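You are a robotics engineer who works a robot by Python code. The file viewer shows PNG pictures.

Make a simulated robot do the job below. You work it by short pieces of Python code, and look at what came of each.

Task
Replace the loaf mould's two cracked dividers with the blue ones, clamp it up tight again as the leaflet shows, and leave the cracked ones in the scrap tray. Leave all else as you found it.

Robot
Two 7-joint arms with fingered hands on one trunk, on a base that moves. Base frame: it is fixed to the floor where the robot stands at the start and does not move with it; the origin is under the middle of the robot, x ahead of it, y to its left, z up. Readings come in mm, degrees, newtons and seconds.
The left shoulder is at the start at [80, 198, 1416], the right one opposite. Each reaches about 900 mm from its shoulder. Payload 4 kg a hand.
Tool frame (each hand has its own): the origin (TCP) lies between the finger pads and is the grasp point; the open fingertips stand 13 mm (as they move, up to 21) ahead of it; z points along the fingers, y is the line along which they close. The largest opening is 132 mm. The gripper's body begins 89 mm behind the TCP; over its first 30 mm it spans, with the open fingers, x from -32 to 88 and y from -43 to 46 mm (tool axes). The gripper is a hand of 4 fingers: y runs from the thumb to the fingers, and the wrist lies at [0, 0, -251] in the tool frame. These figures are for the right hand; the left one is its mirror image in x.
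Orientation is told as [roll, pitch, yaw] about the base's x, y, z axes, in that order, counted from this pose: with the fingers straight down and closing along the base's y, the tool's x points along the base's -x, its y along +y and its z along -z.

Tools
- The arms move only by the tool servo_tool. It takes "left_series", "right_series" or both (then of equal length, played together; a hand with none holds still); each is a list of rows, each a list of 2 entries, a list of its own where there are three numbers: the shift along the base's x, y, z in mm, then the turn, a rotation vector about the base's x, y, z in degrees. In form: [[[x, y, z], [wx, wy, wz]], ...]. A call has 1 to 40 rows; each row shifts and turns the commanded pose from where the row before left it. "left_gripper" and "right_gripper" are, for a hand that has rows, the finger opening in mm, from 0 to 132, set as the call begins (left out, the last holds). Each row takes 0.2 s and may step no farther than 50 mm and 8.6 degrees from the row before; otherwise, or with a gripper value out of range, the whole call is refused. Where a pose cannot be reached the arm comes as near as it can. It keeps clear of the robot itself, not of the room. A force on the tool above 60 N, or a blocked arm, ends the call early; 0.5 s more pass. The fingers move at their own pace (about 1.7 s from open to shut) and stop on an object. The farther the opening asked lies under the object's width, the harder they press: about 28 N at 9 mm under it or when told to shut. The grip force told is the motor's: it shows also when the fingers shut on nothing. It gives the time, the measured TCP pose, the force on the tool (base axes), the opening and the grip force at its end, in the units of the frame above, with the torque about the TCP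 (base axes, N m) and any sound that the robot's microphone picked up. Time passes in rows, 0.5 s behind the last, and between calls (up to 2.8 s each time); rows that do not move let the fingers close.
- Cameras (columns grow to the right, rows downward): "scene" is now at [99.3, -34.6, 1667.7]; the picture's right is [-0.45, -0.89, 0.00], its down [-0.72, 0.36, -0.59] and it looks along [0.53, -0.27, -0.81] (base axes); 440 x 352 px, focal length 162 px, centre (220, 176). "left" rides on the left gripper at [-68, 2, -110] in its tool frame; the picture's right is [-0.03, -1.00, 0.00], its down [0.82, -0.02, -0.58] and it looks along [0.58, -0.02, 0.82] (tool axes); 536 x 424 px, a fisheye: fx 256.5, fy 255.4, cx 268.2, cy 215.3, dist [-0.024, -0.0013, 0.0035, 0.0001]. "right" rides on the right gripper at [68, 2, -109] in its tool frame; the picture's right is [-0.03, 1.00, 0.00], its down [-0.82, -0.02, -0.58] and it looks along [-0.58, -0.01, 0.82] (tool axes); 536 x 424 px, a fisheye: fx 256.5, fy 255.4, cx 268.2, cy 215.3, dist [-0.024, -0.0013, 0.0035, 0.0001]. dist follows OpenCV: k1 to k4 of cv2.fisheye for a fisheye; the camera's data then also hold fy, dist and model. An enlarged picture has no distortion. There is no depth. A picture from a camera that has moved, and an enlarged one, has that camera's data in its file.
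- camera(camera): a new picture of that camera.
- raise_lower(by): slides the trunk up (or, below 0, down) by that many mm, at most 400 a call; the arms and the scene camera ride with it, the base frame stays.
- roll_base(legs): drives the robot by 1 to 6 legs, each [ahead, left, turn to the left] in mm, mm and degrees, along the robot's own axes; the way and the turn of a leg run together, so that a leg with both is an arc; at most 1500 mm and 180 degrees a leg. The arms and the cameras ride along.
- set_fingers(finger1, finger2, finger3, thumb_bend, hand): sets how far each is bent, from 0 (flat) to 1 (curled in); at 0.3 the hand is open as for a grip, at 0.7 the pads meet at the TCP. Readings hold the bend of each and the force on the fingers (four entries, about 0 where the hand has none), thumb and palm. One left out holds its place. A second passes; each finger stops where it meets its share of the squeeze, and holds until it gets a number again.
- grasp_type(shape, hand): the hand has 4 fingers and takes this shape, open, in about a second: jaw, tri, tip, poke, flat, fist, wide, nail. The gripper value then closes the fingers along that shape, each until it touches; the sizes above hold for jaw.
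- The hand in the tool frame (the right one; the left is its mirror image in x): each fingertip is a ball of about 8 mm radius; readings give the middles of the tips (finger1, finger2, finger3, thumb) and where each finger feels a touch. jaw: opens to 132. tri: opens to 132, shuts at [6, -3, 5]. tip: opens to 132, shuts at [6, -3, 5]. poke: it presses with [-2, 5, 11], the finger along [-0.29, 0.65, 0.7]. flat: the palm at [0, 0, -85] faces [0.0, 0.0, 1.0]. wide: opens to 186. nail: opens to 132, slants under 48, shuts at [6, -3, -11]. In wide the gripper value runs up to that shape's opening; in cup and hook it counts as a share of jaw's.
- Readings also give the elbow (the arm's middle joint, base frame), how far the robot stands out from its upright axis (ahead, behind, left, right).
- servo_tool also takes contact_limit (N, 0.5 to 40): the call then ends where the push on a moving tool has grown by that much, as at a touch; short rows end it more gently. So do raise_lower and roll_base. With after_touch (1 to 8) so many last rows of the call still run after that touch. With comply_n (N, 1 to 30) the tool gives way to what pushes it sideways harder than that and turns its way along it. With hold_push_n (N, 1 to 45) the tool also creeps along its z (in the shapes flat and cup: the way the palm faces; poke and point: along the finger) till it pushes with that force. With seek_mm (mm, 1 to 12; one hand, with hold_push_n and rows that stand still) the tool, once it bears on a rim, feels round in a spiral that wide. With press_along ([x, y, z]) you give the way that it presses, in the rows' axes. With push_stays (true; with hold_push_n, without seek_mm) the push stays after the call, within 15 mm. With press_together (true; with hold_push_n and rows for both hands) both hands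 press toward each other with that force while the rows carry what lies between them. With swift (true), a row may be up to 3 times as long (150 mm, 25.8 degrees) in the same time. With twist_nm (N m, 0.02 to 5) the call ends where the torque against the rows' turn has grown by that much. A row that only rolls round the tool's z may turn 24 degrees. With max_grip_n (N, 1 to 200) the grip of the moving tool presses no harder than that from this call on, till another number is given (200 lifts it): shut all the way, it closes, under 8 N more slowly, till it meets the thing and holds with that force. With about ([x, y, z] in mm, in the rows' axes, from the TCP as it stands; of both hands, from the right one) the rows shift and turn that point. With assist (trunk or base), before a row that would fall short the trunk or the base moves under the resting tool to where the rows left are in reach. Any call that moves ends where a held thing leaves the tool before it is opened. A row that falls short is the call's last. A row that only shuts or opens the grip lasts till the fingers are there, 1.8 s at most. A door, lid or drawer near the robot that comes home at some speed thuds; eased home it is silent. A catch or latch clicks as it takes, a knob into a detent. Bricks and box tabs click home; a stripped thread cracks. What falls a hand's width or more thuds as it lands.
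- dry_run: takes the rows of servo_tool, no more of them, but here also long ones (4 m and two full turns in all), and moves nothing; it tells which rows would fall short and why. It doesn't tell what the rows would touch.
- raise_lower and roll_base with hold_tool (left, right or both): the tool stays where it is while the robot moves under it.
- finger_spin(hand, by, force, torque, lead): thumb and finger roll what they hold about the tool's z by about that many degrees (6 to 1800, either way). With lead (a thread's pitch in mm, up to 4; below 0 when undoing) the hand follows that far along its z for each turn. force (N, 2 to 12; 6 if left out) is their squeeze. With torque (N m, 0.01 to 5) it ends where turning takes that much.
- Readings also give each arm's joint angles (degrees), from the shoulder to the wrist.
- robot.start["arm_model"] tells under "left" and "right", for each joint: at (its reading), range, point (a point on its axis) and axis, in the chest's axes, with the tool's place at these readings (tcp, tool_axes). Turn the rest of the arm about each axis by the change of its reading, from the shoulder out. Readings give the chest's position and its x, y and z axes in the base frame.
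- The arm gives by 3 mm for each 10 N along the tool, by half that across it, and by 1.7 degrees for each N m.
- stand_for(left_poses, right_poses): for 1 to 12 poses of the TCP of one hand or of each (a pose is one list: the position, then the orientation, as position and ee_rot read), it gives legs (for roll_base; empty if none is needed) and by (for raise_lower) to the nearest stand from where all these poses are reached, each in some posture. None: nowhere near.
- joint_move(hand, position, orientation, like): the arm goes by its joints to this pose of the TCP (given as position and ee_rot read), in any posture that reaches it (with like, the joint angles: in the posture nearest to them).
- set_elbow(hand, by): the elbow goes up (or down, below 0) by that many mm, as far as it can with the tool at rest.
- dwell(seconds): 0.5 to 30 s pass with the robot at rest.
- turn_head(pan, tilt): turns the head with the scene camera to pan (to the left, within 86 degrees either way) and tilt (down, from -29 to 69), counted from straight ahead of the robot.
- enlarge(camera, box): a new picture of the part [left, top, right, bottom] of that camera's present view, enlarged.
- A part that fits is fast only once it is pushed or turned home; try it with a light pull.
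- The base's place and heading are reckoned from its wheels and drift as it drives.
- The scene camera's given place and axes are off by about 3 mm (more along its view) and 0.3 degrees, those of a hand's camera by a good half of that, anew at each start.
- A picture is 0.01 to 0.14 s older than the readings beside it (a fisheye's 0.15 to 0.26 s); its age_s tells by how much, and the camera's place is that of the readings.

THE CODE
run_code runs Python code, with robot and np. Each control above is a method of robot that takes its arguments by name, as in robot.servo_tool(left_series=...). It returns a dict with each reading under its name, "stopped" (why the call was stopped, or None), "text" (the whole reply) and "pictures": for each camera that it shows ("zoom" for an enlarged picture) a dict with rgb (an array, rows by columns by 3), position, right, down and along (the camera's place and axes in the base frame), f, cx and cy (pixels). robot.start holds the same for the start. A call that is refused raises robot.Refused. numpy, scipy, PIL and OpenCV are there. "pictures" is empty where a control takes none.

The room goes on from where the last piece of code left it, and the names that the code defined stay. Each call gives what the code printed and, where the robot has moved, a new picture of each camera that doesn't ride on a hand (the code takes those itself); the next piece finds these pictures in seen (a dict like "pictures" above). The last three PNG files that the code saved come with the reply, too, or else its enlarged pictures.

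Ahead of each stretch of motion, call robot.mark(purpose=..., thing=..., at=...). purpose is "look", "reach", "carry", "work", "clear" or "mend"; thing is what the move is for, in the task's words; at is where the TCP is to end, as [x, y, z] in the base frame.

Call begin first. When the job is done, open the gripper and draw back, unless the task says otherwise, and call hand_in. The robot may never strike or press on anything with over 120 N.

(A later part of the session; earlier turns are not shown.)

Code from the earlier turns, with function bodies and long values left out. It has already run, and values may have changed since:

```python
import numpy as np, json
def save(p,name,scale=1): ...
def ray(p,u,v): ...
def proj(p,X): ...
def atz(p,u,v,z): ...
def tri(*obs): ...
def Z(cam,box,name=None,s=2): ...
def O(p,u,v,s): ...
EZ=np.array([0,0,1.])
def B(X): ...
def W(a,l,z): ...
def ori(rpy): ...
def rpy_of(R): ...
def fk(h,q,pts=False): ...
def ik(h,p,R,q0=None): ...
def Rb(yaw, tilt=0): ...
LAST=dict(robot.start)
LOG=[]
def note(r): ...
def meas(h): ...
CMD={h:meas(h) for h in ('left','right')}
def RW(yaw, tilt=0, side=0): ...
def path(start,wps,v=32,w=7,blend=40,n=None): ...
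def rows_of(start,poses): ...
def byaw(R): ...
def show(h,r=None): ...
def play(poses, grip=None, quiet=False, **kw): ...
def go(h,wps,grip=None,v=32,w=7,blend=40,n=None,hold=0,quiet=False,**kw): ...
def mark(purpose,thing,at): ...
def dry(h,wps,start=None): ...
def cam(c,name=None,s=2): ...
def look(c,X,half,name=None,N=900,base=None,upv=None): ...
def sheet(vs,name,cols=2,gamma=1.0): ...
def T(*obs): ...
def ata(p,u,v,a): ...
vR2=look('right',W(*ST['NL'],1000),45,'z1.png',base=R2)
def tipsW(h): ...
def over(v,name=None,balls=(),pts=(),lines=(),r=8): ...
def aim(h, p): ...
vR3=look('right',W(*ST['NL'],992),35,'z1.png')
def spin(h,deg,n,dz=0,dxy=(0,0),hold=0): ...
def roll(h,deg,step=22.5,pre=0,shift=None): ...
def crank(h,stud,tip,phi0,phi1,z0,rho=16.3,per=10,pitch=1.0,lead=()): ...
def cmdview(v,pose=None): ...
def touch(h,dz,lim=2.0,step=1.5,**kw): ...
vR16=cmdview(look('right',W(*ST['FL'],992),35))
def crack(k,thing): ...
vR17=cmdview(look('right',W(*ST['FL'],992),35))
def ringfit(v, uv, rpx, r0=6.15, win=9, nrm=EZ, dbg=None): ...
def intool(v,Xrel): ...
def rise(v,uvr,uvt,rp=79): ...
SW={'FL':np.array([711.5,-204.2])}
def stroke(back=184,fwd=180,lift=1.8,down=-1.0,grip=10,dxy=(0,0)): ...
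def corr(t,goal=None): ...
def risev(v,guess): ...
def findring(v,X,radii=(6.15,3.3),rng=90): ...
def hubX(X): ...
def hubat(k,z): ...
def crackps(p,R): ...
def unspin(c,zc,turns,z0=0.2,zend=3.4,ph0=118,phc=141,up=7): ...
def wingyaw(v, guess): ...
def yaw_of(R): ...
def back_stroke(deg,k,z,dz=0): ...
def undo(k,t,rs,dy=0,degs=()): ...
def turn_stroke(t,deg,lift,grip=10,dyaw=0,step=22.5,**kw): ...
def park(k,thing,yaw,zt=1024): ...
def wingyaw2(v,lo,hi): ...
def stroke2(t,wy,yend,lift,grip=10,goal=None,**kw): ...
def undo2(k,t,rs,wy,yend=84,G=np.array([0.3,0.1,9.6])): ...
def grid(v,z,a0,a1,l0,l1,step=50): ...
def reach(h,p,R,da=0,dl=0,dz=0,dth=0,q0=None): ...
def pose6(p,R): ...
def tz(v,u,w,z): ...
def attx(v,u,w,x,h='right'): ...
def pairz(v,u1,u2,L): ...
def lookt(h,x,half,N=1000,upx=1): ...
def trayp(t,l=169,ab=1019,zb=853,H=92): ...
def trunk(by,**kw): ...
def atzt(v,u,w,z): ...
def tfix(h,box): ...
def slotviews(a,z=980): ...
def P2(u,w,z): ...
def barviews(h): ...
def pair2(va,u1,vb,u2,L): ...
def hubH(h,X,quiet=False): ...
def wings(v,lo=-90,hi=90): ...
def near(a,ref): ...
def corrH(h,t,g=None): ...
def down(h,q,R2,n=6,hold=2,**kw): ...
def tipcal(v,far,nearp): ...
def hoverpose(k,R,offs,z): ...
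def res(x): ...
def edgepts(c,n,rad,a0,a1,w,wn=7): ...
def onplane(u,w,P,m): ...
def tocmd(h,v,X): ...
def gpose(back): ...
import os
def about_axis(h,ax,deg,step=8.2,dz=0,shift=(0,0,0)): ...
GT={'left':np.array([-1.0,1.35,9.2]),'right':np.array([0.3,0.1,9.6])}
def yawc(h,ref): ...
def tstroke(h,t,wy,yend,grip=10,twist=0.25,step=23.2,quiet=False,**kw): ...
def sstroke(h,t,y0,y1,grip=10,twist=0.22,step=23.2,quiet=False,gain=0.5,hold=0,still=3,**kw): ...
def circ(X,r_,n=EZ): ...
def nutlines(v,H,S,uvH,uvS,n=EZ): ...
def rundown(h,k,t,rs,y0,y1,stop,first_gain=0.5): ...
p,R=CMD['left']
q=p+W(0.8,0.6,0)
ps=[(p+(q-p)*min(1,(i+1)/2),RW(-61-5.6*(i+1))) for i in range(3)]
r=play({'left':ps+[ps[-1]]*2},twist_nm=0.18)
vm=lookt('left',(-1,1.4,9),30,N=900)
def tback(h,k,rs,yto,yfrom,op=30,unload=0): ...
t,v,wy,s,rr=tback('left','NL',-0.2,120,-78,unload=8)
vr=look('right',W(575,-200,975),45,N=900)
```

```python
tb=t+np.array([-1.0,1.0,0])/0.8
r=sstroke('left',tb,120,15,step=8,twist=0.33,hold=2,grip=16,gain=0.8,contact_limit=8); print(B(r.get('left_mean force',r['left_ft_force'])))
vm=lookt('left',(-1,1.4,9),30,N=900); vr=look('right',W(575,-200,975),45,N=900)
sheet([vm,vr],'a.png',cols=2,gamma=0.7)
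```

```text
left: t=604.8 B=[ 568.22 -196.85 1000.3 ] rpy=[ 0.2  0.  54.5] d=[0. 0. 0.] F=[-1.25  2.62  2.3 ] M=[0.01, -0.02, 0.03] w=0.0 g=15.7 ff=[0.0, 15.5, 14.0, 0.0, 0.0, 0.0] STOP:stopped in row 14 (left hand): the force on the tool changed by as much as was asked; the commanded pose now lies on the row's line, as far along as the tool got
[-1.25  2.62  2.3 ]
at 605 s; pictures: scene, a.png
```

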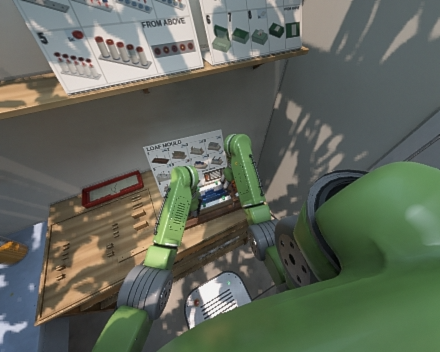

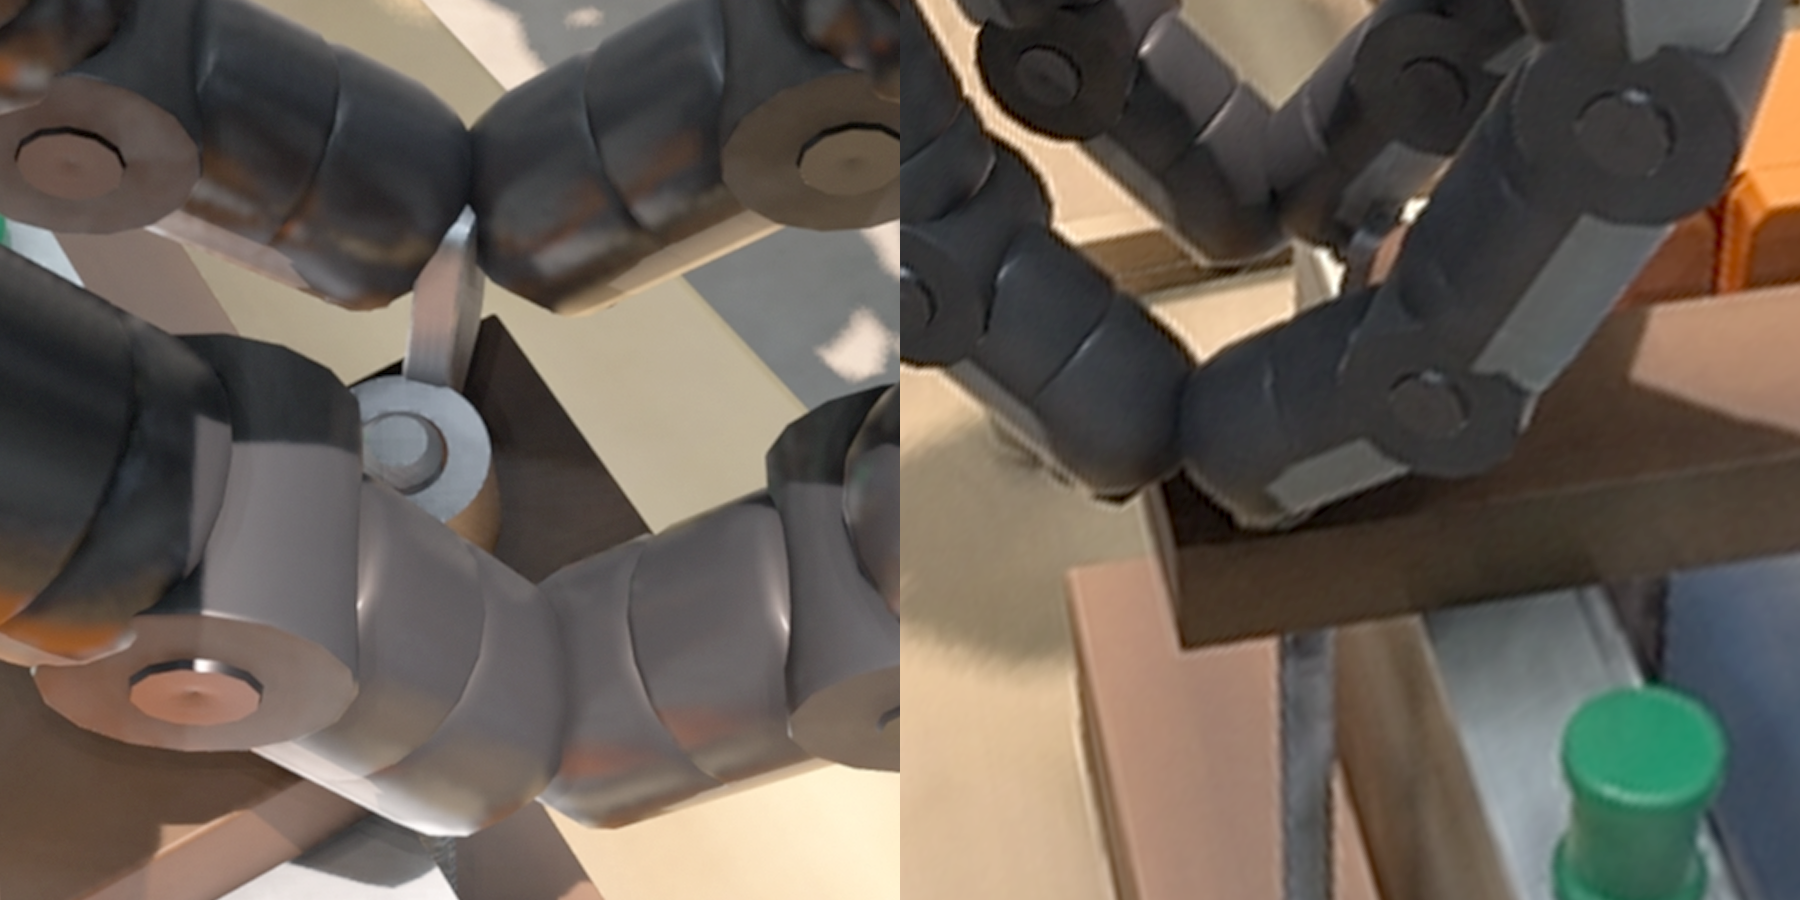

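```python
pm,Rm=meas('left'); print(B(CMD['left'][0]),B(pm))
# the stop left the commanded pose where the tool stands; take that as the start
CMD['left']=(pm-EZ*2.5,RW(yaw_of(Rm)))
p,R=CMD['left']; q=W(705.3,-214.2,999.5)
ps=[(p,R)]*2+[(p+EZ*8,R),(p+EZ*21,R)]
ps+=path(ps[-1],[(p+W(12,-1,30),RW(66)),(W(640,-207,1030),RW(140)),(q+W(-3,0,27),RW(212)),(q+EZ*16,RW(218))],v=30,w=19,blend=15)
ps+=[(q+EZ*7,RW(218)),(q+EZ*2,RW(218))]; ps+=[ps[-1]]*2
print([B(x[0]).round().tolist() for x in ps]); print(dry('left',ps))
rows=rows_of(CMD['left'],ps); print(len(rows),max(np.linalg.norm(r_[1]) for r_ in rows))
vs=look('scene',W(704,-214,990),40,N=700); vr=look('right',W(704,-214,990),30,N=700); sheet([vs,vr],'a.png',gamma=0.7)
```

```text
[ 568.67 -199.58  999.01] [ 568.22 -196.85 1000.3 ]
[[568.0, -197.0, 998.0], [568.0, -197.0, 998.0], [568.0, -197.0, 1006.0], [568.0, -197.0, 1019.0], [576.0, -197.0, 1024.0], [588.0, -199.0, 1028.0], [602.0, -201.0, 1029.0], [617.0, -204.0, 1029.0], [632.0, -206.0, 1030.0], [648.0, -208.0, 1029.0], [663.0, -210.0, 1029.0], [679.0, -212.0, 1028.0], [694.0, -213.0, 1027.0], [702.0, -214.0, 1024.0], [705.0, -214.0, 1016.0], [705.0, -214.0, 1006.0], [705.0, -214.0, 1002.0], [705.0, -214.0, 1002.0], [705.0, -214.0, 1002.0]]
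every row is in reach
19 18.38033021411426
at 605 s; pictures: scene, a.png
```

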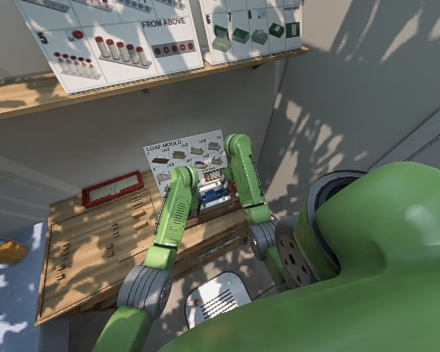

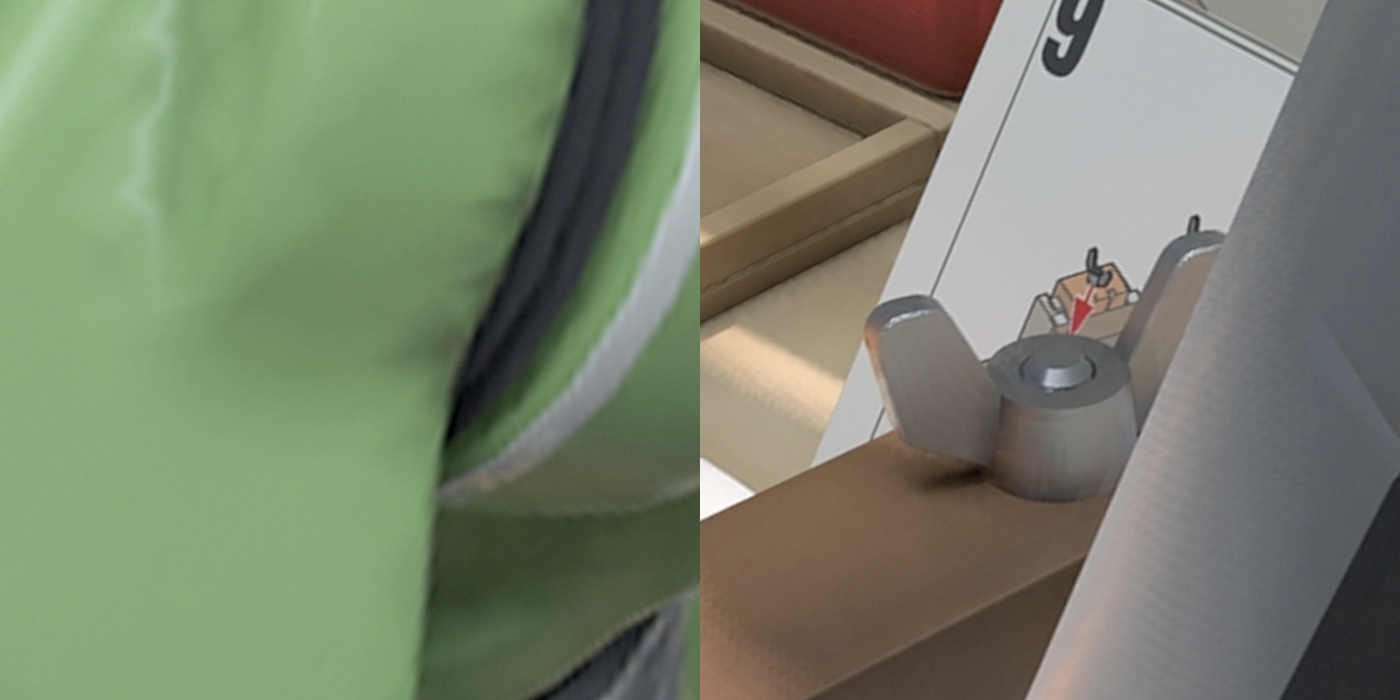

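```python
ps=ps[:15]; ps[-1]=(q+EZ*14,RW(218)); ps+=[ps[-1]]*2
mark('reach','wing nut on far-left stud',q)
r=play({'left':ps},{'left':30},swift=True)
t,v=hubH('left',W(704.3,-214.6,989.5)); print(wings(v,130,180),risev(v,0))
vr=look('right',W(570,-201,988),25,N=900)
sheet([v['ov'],vr],'a.png',cols=2,gamma=0.7)
```

```text
left: t=609.0 B=[ 705.52 -215.44 1017.5 ] rpy=[  -0.2   -0.1 -142. ] d=[ 0.22 -1.24  4.  ] F=[-0.13  0.05 -0.4 ] M=[-0.04, -0.01, 0.03] w=29.4 g=0.1 ff=[0.0, 0.0, 0.1, 0.0, 0.0, 0.1]
hub in tool [-0.91  1.35 24.72] inl 102 world [ 704.79 -216.17  991.57]
(157.75, 17.3) (-0.04, 68)
at 609 s; pictures: scene, a.png
```

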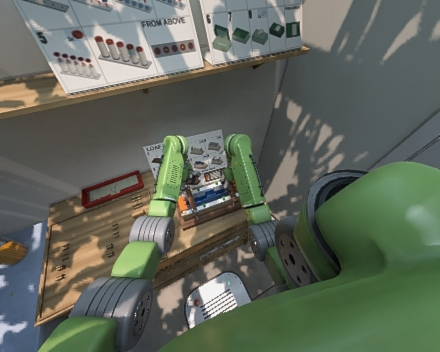

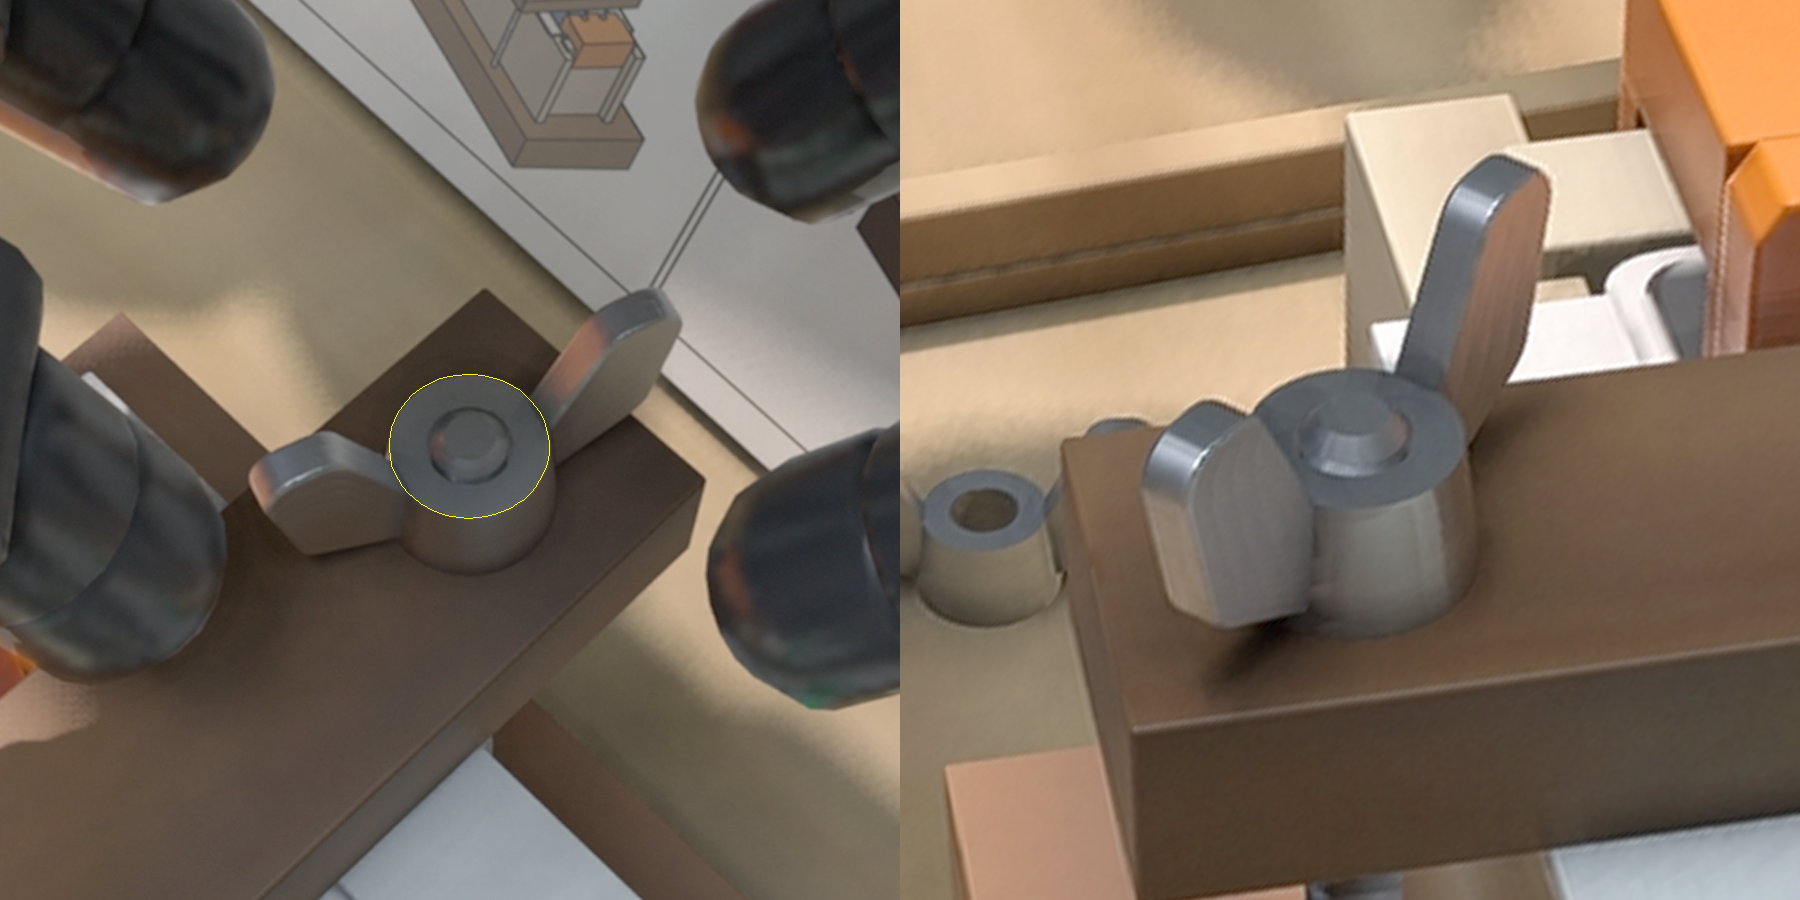

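```python
p,R=CMD['left']; q=p+R@(t-GT['left'])+EZ*0.3
ps=[(p+(q-p)*s,RW(218+7*min(1,2*s))) for s in (0.35,0.75,1,1)]
c=CMD['left']; CMD['left']=ps[-1]; ps+=roll('left',-115,9.6); CMD['left']=c; ps+=[ps[-1]]*2
mark('work','wing nut on far-left stud',q)
r=play({'left':ps},{'left':0},max_grip_n=20,twist_nm=0.22); print(B(r.get('left_mean force',r['left_ft_force'])))
if r['stopped']: CMD['left']=(q,RW(yaw_of(meas('left')[1])))
vm=lookt('left',(-1,1.4,9),30,N=900); vr=look('right',W(704,-214,988),30,N=900)
sheet([vm,vr],'a.png',cols=2,gamma=0.7)
```

```text
left: t=612.7 B=[ 705.01 -215.77 1000.2 ] rpy=[  0.1  -0.2 110.1] d=[-0.35 -1.63  1.92] F=[0.37 0.16 1.5 ] M=[-0.0, -0.02, 0.19] w=0.0 g=19.4 ff=[0.1, 0.1, 0.0, 0.1, 0.0, 0.0]
[1.09 0.36 0.41]
at 613 s; pictures: scene, a.png
```

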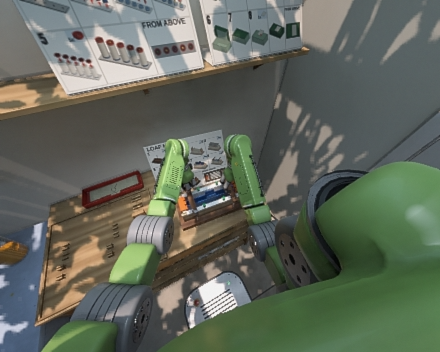

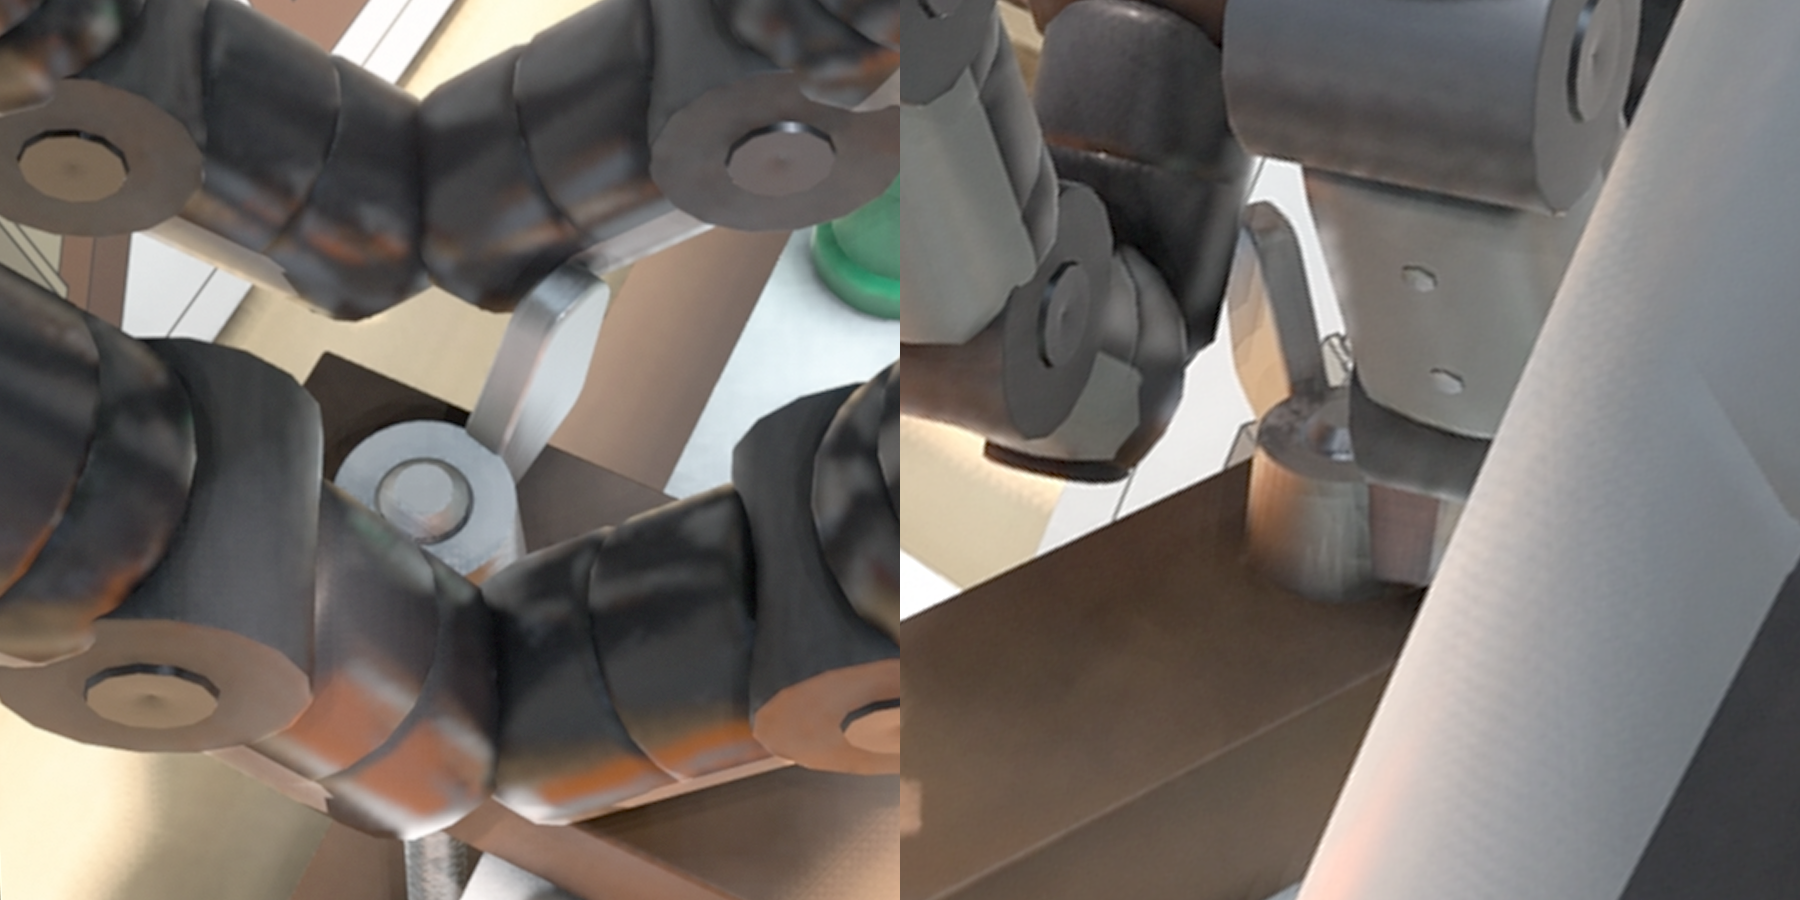

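```python
ps=roll('left',-42,6); ps+=[ps[-1]]*2; q=CMD['left'][0]
r=play({'left':ps},twist_nm=0.14); print(B(r.get('left_mean force',r['left_ft_force'])))
if r['stopped']: CMD['left']=(q,RW(yaw_of(meas('left')[1])))
vm=lookt('left',(-1,1.4,9),30,N=900); vr=look('right',W(704,-214,988),30,N=900)
sheet([vm,vr],'a.png',cols=2,gamma=0.7)
```

```text
left: t=614.6 B=[ 704.63 -214.63 1002.2 ] rpy=[ 0.4 -0.2 68.2] d=[-0.74 -0.49  3.92] F=[-3.3   0.31 -0.1 ] M=[0.03, -0.03, 0.3] w=0.0 g=19.5 ff=[0.0, 0.1, 0.0, 0.1, 0.1, 0.0]
[-3.21 -0.09 -0.02]
at 615 s; pictures: scene, a.png
```

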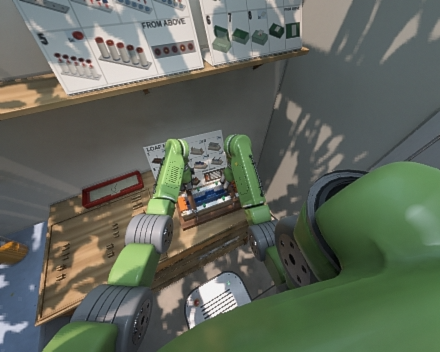

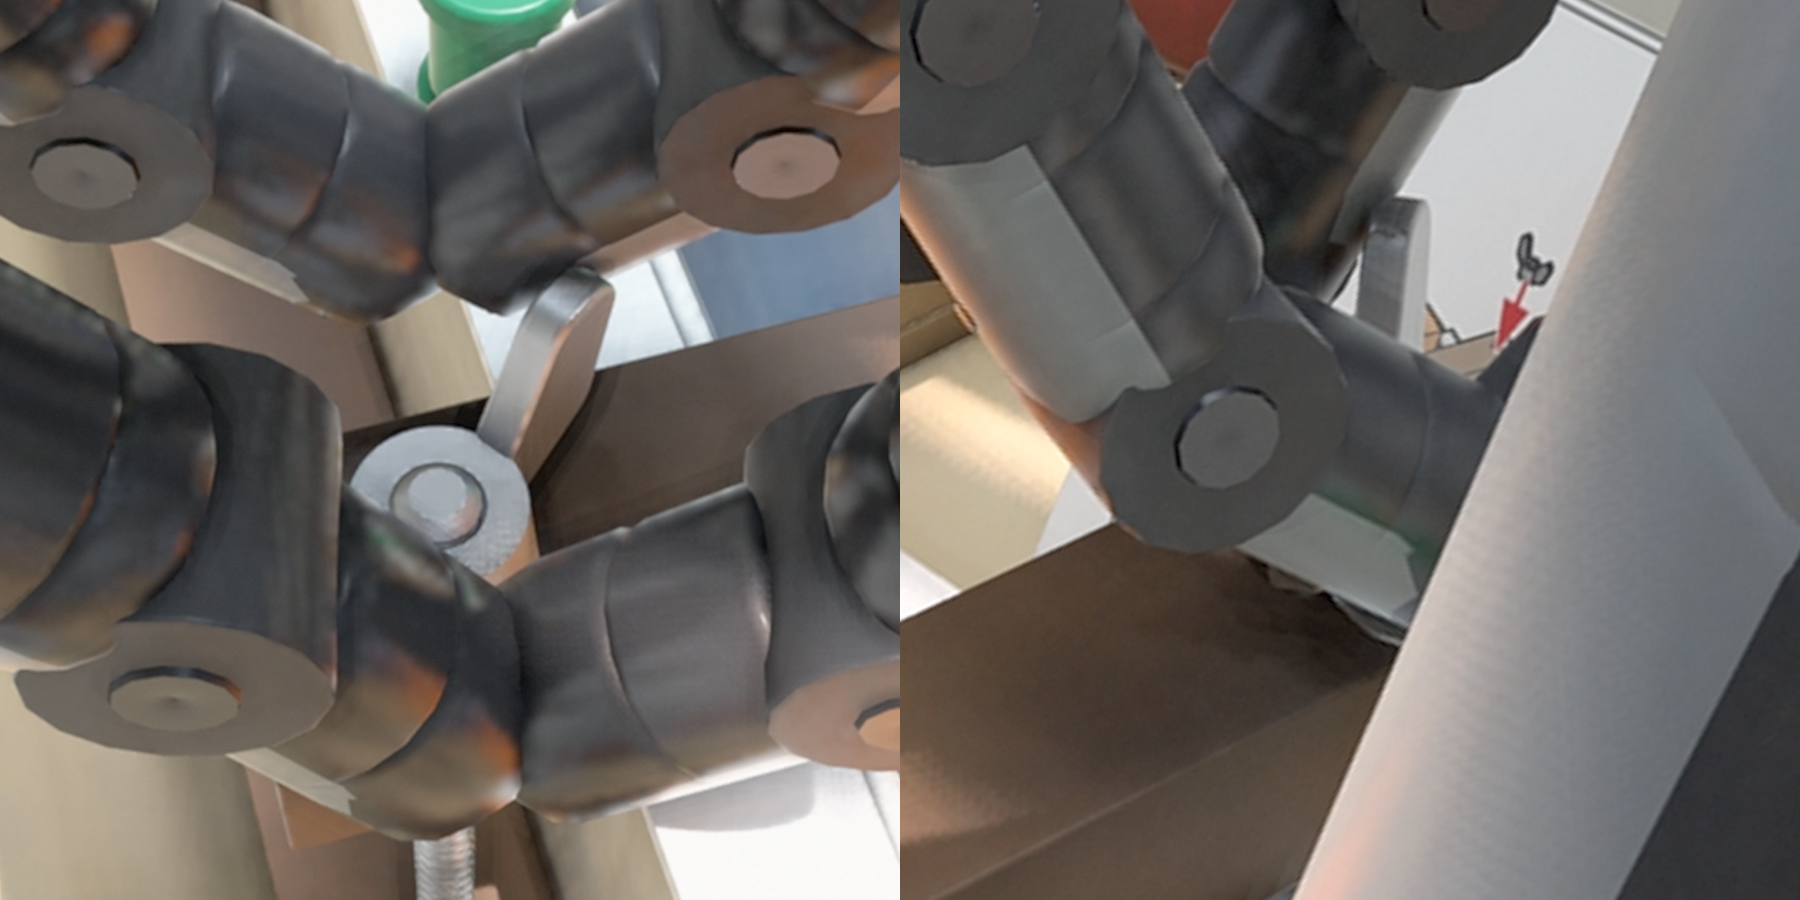

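```python
import glob,time
fs=sorted(glob.glob('*.png'),key=os.path.getmtime); print(len(fs),[(f,int(os.path.getmtime(f)-os.path.getmtime(fs[0]))) for f in fs][:120])
for k,x in list(globals().items()):
    if isinstance(x,dict) and 'rgb' in x and 'position' in x:
        print(k,x.get('cam'),B(x['position']).round(),'hub' if 'hubrel' in x else '', B(x['position']+x['hubrel']).round(1) if 'hubrel' in x else '',np.asarray(x['rgb']).shape[:2],round(x['f']))
```

```text
8 [('z3.png', 0), ('l.png', 471), ('r.png', 2976), ('z2.png', 3414), ('z1.png', 3442), ('c.png', 6941), ('b.png', 7393), ('a.png', 7640)]
z1 None [ 618. -235. 1164.]   (536, 536) 809
z2 None [ 105.    8. 1668.]   (352, 440) 713
z3 None [ 105.    8. 1668.]   (352, 440) 570
L0 None [ 659.  247. 1192.]   (424, 536) 256
R0 None [ 345. -236. 1096.]   (424, 536) 256
zl1 None [ 659.  247. 1192.]   (536, 536) 684
zr1 None [ 345. -236. 1096.]   (536, 536) 636
zr2 None [ 345. -236. 1096.]   (536, 536) 1039
zs1 None [ 105.    8. 1668.]   (352, 440) 1188
v left [ 653. -258. 1126.] hub [ 704.8 -216.2  991.6] (900, 900) 1962
zs2 None [ 105.    8. 1668.]   (352, 440) 1097
zs3 None [ 105.    8. 1668.]   (352, 440) 983
zl2 None [ 659.  247. 1192.]   (536, 536) 216
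S0 None [ 105.    8. 1668.]   (352, 440) 162
zb3 None [ 105.    8. 1668.]   (352, 440) 324
zb1 None [ 105.    8. 1668.]   (352, 440) 324
zb2 None [ 105.    8. 1668.]   (352, 440) 324
zl None [ 105.    8. 1668.]   (352, 440) 963
zr0 None [ 345. -236. 1096.]   (536, 536) 246
zl0 None [ 659.  247. 1192.]   (536, 536) 199
pl None [ 638. -225. 1109.]   (424, 536) 256
z None [ 236. -160. 1685.]   (352, 440) 648
zs4 None [ 103.   10. 1685.]   (352, 440) 938
zs5 None [ 103.   10. 1685.]   (352, 440) 1018
R1 None [ 553. -275. 1192.]   (424, 536) 256
L1 None [ 642.  216. 1158.]   (424, 536) 256
zs6 None [ 272. -161. 1685.]   (352, 440) 891
vv right [ 553. -275. 1192.]   (1200, 1200) 776
vR2 right [ 576. -133. 1136.]   (900, 900) 1524
vL2 left [ 640.  219. 1158.]   (900, 900) 4532
vR3 right [ 577. -133. 1107.]   (900, 900) 1737
vL3 left [ 640.  219. 1158.]   (900, 900) 5897
vR4 right [ 577. -135. 1112.]   (900, 900) 1778
vL4 left [ 641.  219. 1160.]   (900, 900) 5902
vR5 right [ 539. -146. 1112.]   (900, 900) 1772
vR6 right [ 574. -270. 1113.]   (900, 900) 1771
vL6 left [ 641.  219. 1160.]   (900, 900) 5901
vR7 right [ 580. -134. 1110.]   (900, 900) 1763
vL7 left [ 641.  218. 1160.]   (900, 900) 5896
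vt scene [ 236. -156. 1685.]   (1400, 1400) 3486
vL8 left [ 641.  218. 1160.]   (900, 900) 2245
R8 None [ 581. -134. 1110.]   (424, 536) 256
vR9 right [ 541. -140. 1112.]   (900, 900) 1816
vL9 left [ 641.  220. 1160.]   (900, 900) 5926
vR10 right [ 539. -140. 1117.]   (900, 900) 1829
vL10 left [ 641.  219. 1157.]   (900, 900) 5897
vR11 right [ 578. -133. 1117.]   (900, 900) 1806
vL11 left [ 641.  219. 1160.]   (900, 900) 5917
vt2 left [ 641.  219. 1160.]   (1300, 1300) 3527
vt3 right [ 578. -133. 1117.]   (1300, 1300) 1315
vR12 right [ 579. -135. 1113.]   (900, 900) 1751
vL12 left [ 641.  219. 1160.]   (900, 900) 5915
vR13 right [ 578. -134. 1116.]   (900, 900) 1788
vL13 left [ 641.  219. 1160.]   (900, 900) 5917
vb scene [ 236. -156. 1685.]   (1400, 1400) 3050
vb2 left [ 641.  219. 1160.]   (1000, 1000) 1499
vR14 right [449. -50. 984.]   (900, 900) 1811
vL14 left [ 641.  220. 1160.]   (900, 900) 5432
vR15 right [451. -49. 979.]   (900, 900) 1816
vR16 right [ 715. -139. 1127.]   (900, 900) 1962
vL16 left [ 641.  219. 1160.]   (900, 900) 5924
vN left [ 641.  219. 1160.]   (900, 900) 5485
vR17 right [ 645. -206. 1108.]   (900, 900) 1737
vL17 left [ 641.  220. 1159.]   (900, 900) 5962
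vR18 right [ 645. -206. 1108.]   (900, 900) 1773
vL18 left [ 641.  219. 1162.]   (900, 900) 5975
vt4 left [ 641.  219. 1162.]   (1300, 1300) 3532
vR19 right [ 645. -205. 1111.]   (900, 900) 1841
vL19 left [ 641.  220. 1160.]   (900, 900) 5958
vR20 right [ 642. -203. 1117.]   (900, 900) 1841
vL20 left [ 641.  220. 1160.]   (900, 900) 5958
vR21 right [ 642. -203. 1117.]   (900, 900) 1838
vL21 left [ 641.  220. 1160.]   (900, 900) 5957
v1 left [ 636. -210. 1114.]   (1000, 1000) 3208
v2 right [ 511. -394. 1155.]   (1000, 1000) 7073
vL left [ 641.  219. 1160.]   (900, 900) 5946
v3 left [ 685. -149. 1114.]   (1000, 1000) 2547
v4 right [ 511. -394. 1155.]   (1000, 1000) 5962
R9 None [ 639. -273. 1122.]   (424, 536) 256
e4 right [ 643. -271. 1090.]   (700, 700) 1873
e6 left [ 643.  220. 1162.]   (700, 700) 5858
e5 left [ 643.  220. 1162.]   (700, 700) 5868
va left [ 496. -115.  975.]   (600, 600) 2727
vb_ left [ 497. -114.  995.]   (600, 600) 2741
R10 None [ 504. -401. 1116.]   (424, 536) 256
vf left [ 605.  220. 1163.]   (900, 900) 8493
vl left [ 599. -131. 1111.]   (900, 900) 3475
vs scene [ 234. -159. 1684.]   (700, 700) 7348
vsx scene [ 237. -159. 1682.]   (1000, 1000) 2414
vb0 right [ 610. -542. 1135.]   (500, 500) 2297
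vb1 right [ 610. -542. 1135.]   (500, 500) 1294
VM scene [ 236. -158. 1685.]   (1800, 1800) 3898
VB scene [ 237. -159. 1508.]   (1400, 1400) 3775
vc0 right [ 610. -541. 1274.]   (500, 500) 2310
vc1 right [ 610. -541. 1274.]   (500, 500) 1301
vs2 scene [ 237. -161. 1685.]   (1000, 1000) 15161
vr right [ 511. -393. 1155.]   (900, 900) 4667
v5 left [ 508. -194. 1121.]   (1000, 1000) 1685
v6 left [ 508. -194. 1121.]   (1000, 1000) 4130
vc_ left [ 497. -114.  995.]   (600, 600) 928
v7 right [ 510. -394. 1155.]   (1000, 1000) 4624
v8 right [ 510. -394. 1155.]   (1000, 1000) 5522
v_ right [ 510. -393. 1155.]   (900, 900) 1758
vz left [612. -49. 998.]   (1000, 1000) 6284
vm left [ 728. -151. 1111.]   (900, 900) 2028
vNL0 right [ 511. -394. 1154.]   (900, 900) 3005
at 615 s; pictures: none, as the robot has not moved
```

```python
sheet([vR2,vR3,vR16,vR17],'a.png',cols=2,gamma=0.7)
```

```text
at 615 s; pictures: a.png
```

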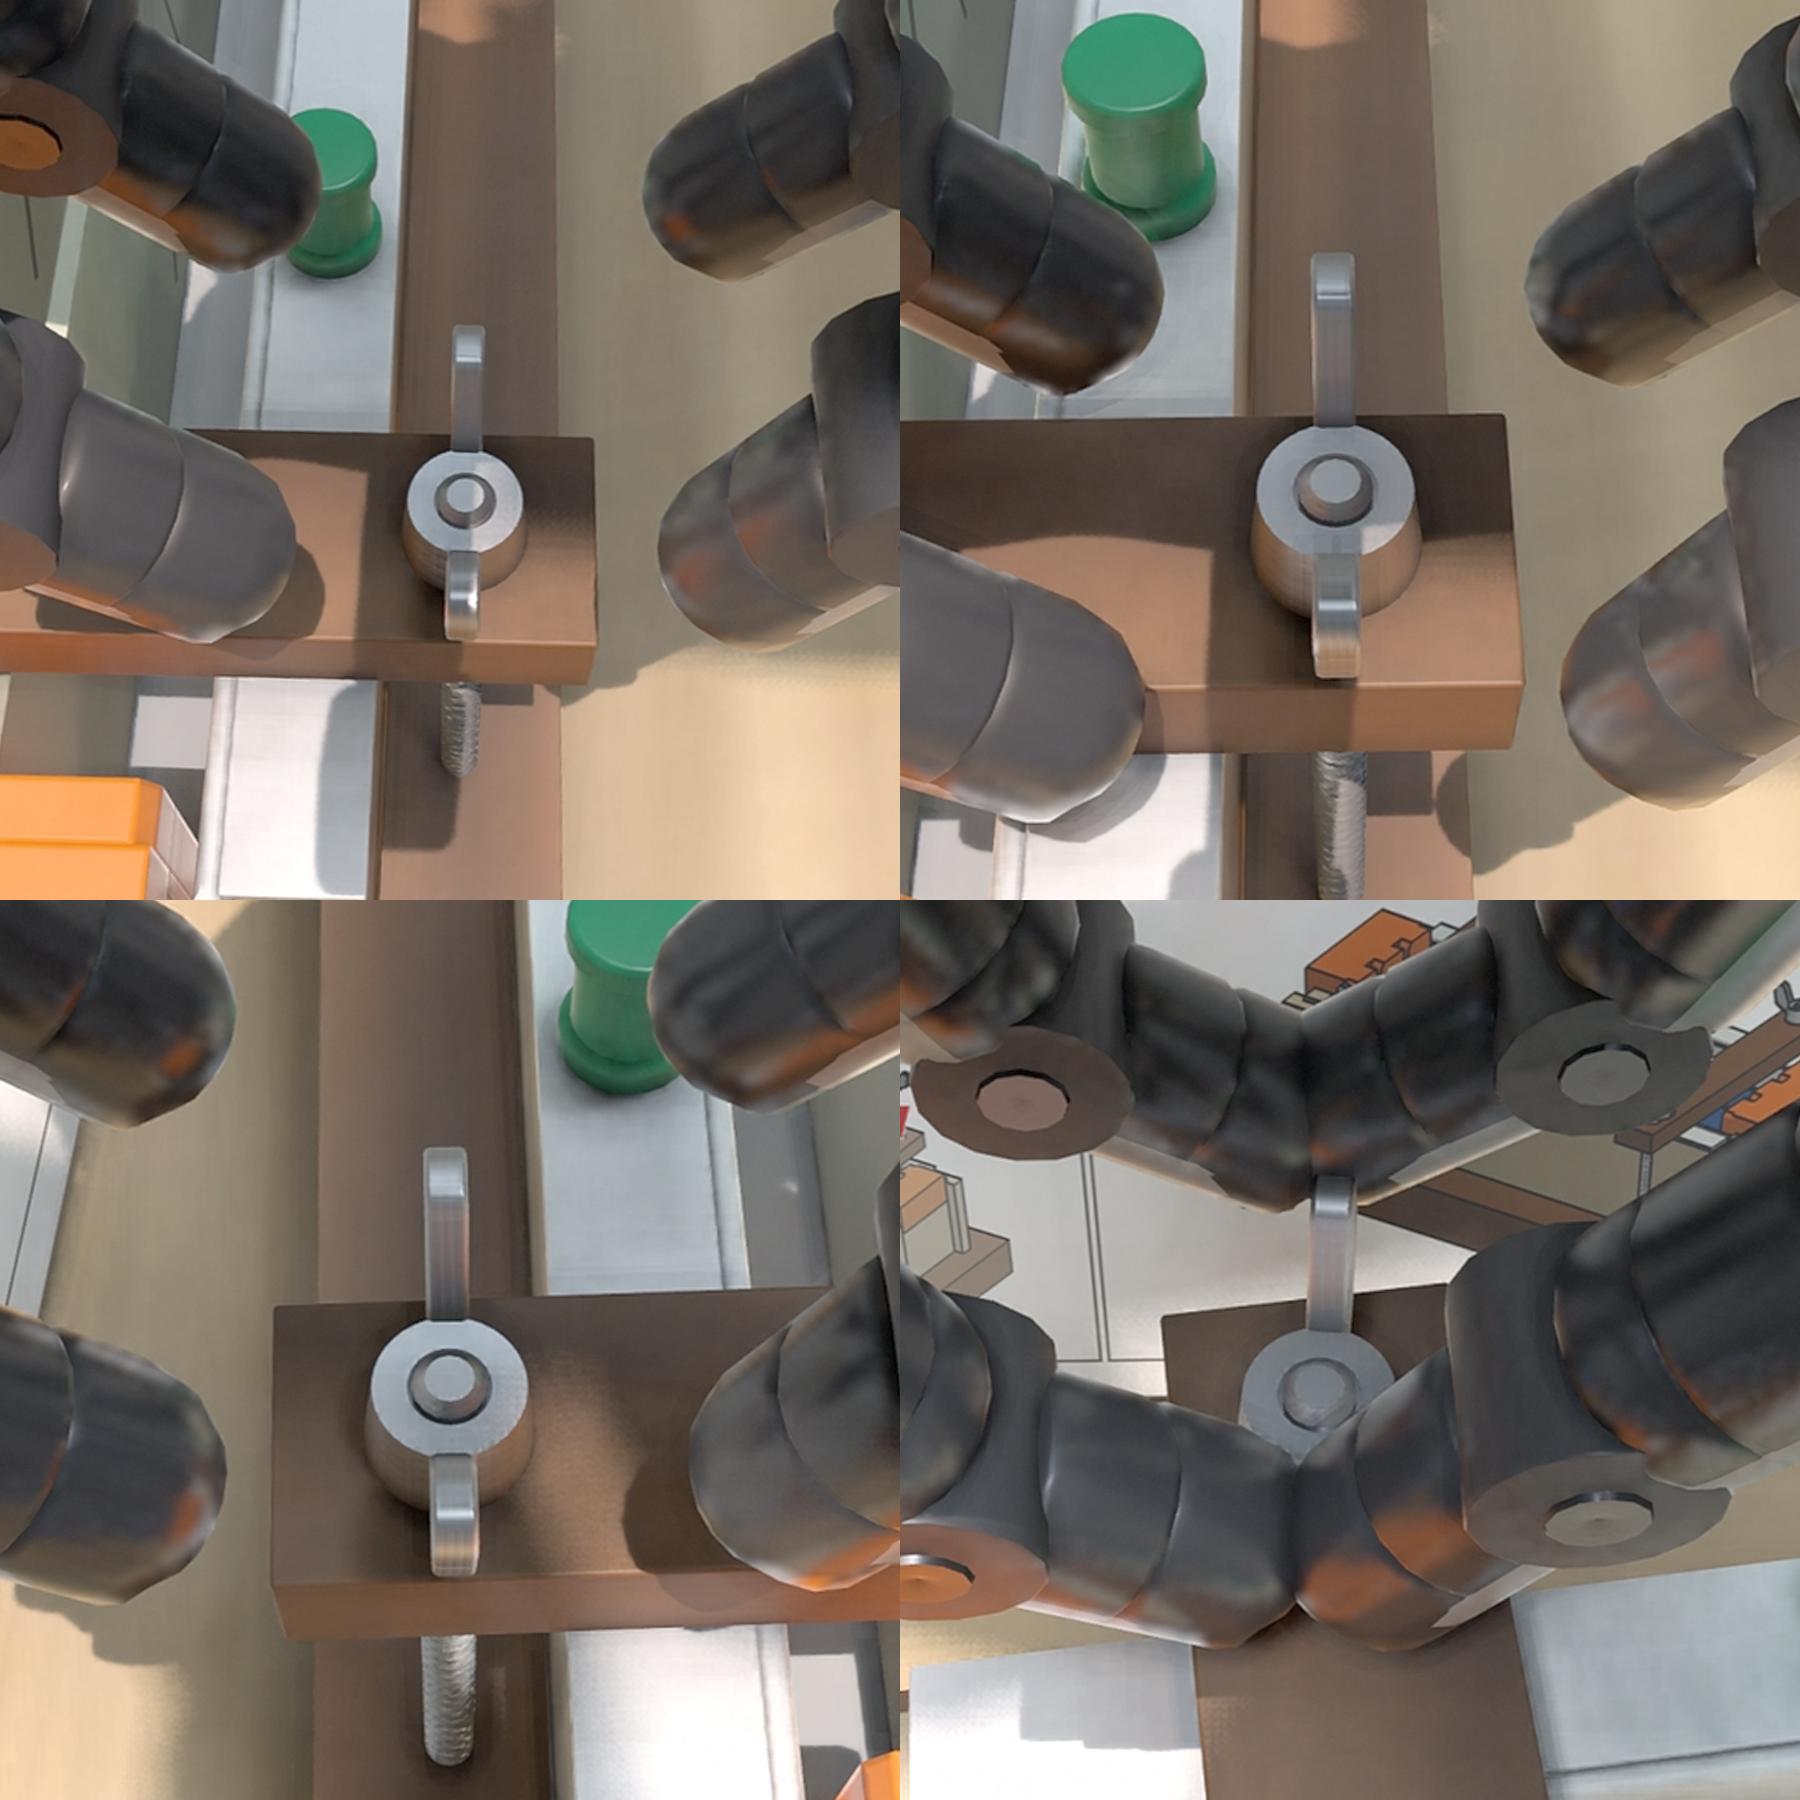

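```python
for vv_,uv,ut,rp in ((vR2,(465,501),(465,493),58),(vR3,(435,491),(434,481),79),(vR16,(449,487),(449,477),78),(vR17,(418,493),(417,486),77)):
    try: o=rise(vv_,uv,ut,rp); print(round(o[0]+1.4,2),o[1:])
    except Exception as e: print(e)
try: print('now FL',rise(vm,(440,503),(437,490),91)[0]+1.4)
except Exception as e: print(e)
```

```text
0.02 (101, 120)
0.01 (97, 120)
-0.02 (107, 120)
0.19 (58, 95)
now FL -0.19000000000000017
at 615 s; pictures: none, as the robot has not moved
```

```python
print(LAST['right_fingertips'],LAST['right_shape'],LAST['right_width'],LAST['right_bend'],LAST['right_joint angles'])
for r_ in LOG[::-1]:
    if r_['right_shape']=='wide' and r_['right_width']<3: print(r_['clock'],r_['right_fingertips'],r_['right_bend']); break
vr=look('right',W(602,-51,859),60,N=900); vs=look('scene',W(602,-51,859),60,N=900)
sheet([vr,vs],'a.png',gamma=0.8)
print(dry('right',[(W(590,-200,1040),RW(-8)),(W(620,-55,1020),RW(0)),(W(620,-51.5,868),RW(8))]))
print(dry('right',[(W(590,-200,1040),RW(-8)),(W(573,-55,1020),RW(0)),(W(573,-50.4,868),RW(-12))]))
print(dry('left',[(W(700,-210,1035),RW(70)),(W(610,100,1095),RW(90,0,29))]))
```

```text
[[17.2, 23.7, 5.7], [-17.7, 23.6, 5.1], [-18.0, -23.7, 5.1], [18.0, -23.9, 6.2]] wide 30.8 [0.6, 0.61, 0.61, 0.61] [11.8, -27.4, 78.8, 62.5, 117.8, 150.5, 20.5]
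276.0 [[18.4, 10.1, 4.1], [-17.9, 3.1, 3.7], [-18.2, -8.3, 4.0], [18.8, -2.3, 4.0]] [0.69, 0.72, 0.7, 0.7]
right hand would fall short: row 1, 2, 3 (row 1: the arm would meet the other arm; short by 30.0 mm and 0.0 degrees; another posture of the arm reaches the last pose; with assist the robot looks for a place from which the rows are in reach)
right hand would fall short: row 1, 2, 3 (row 1: the arm would meet the other arm; short by 30.0 mm and 0.0 degrees; another posture of the arm reaches the last pose; with assist the robot looks for a place from which the rows are in reach)
every row is in reach
at 615 s; pictures: scene, a.png
```

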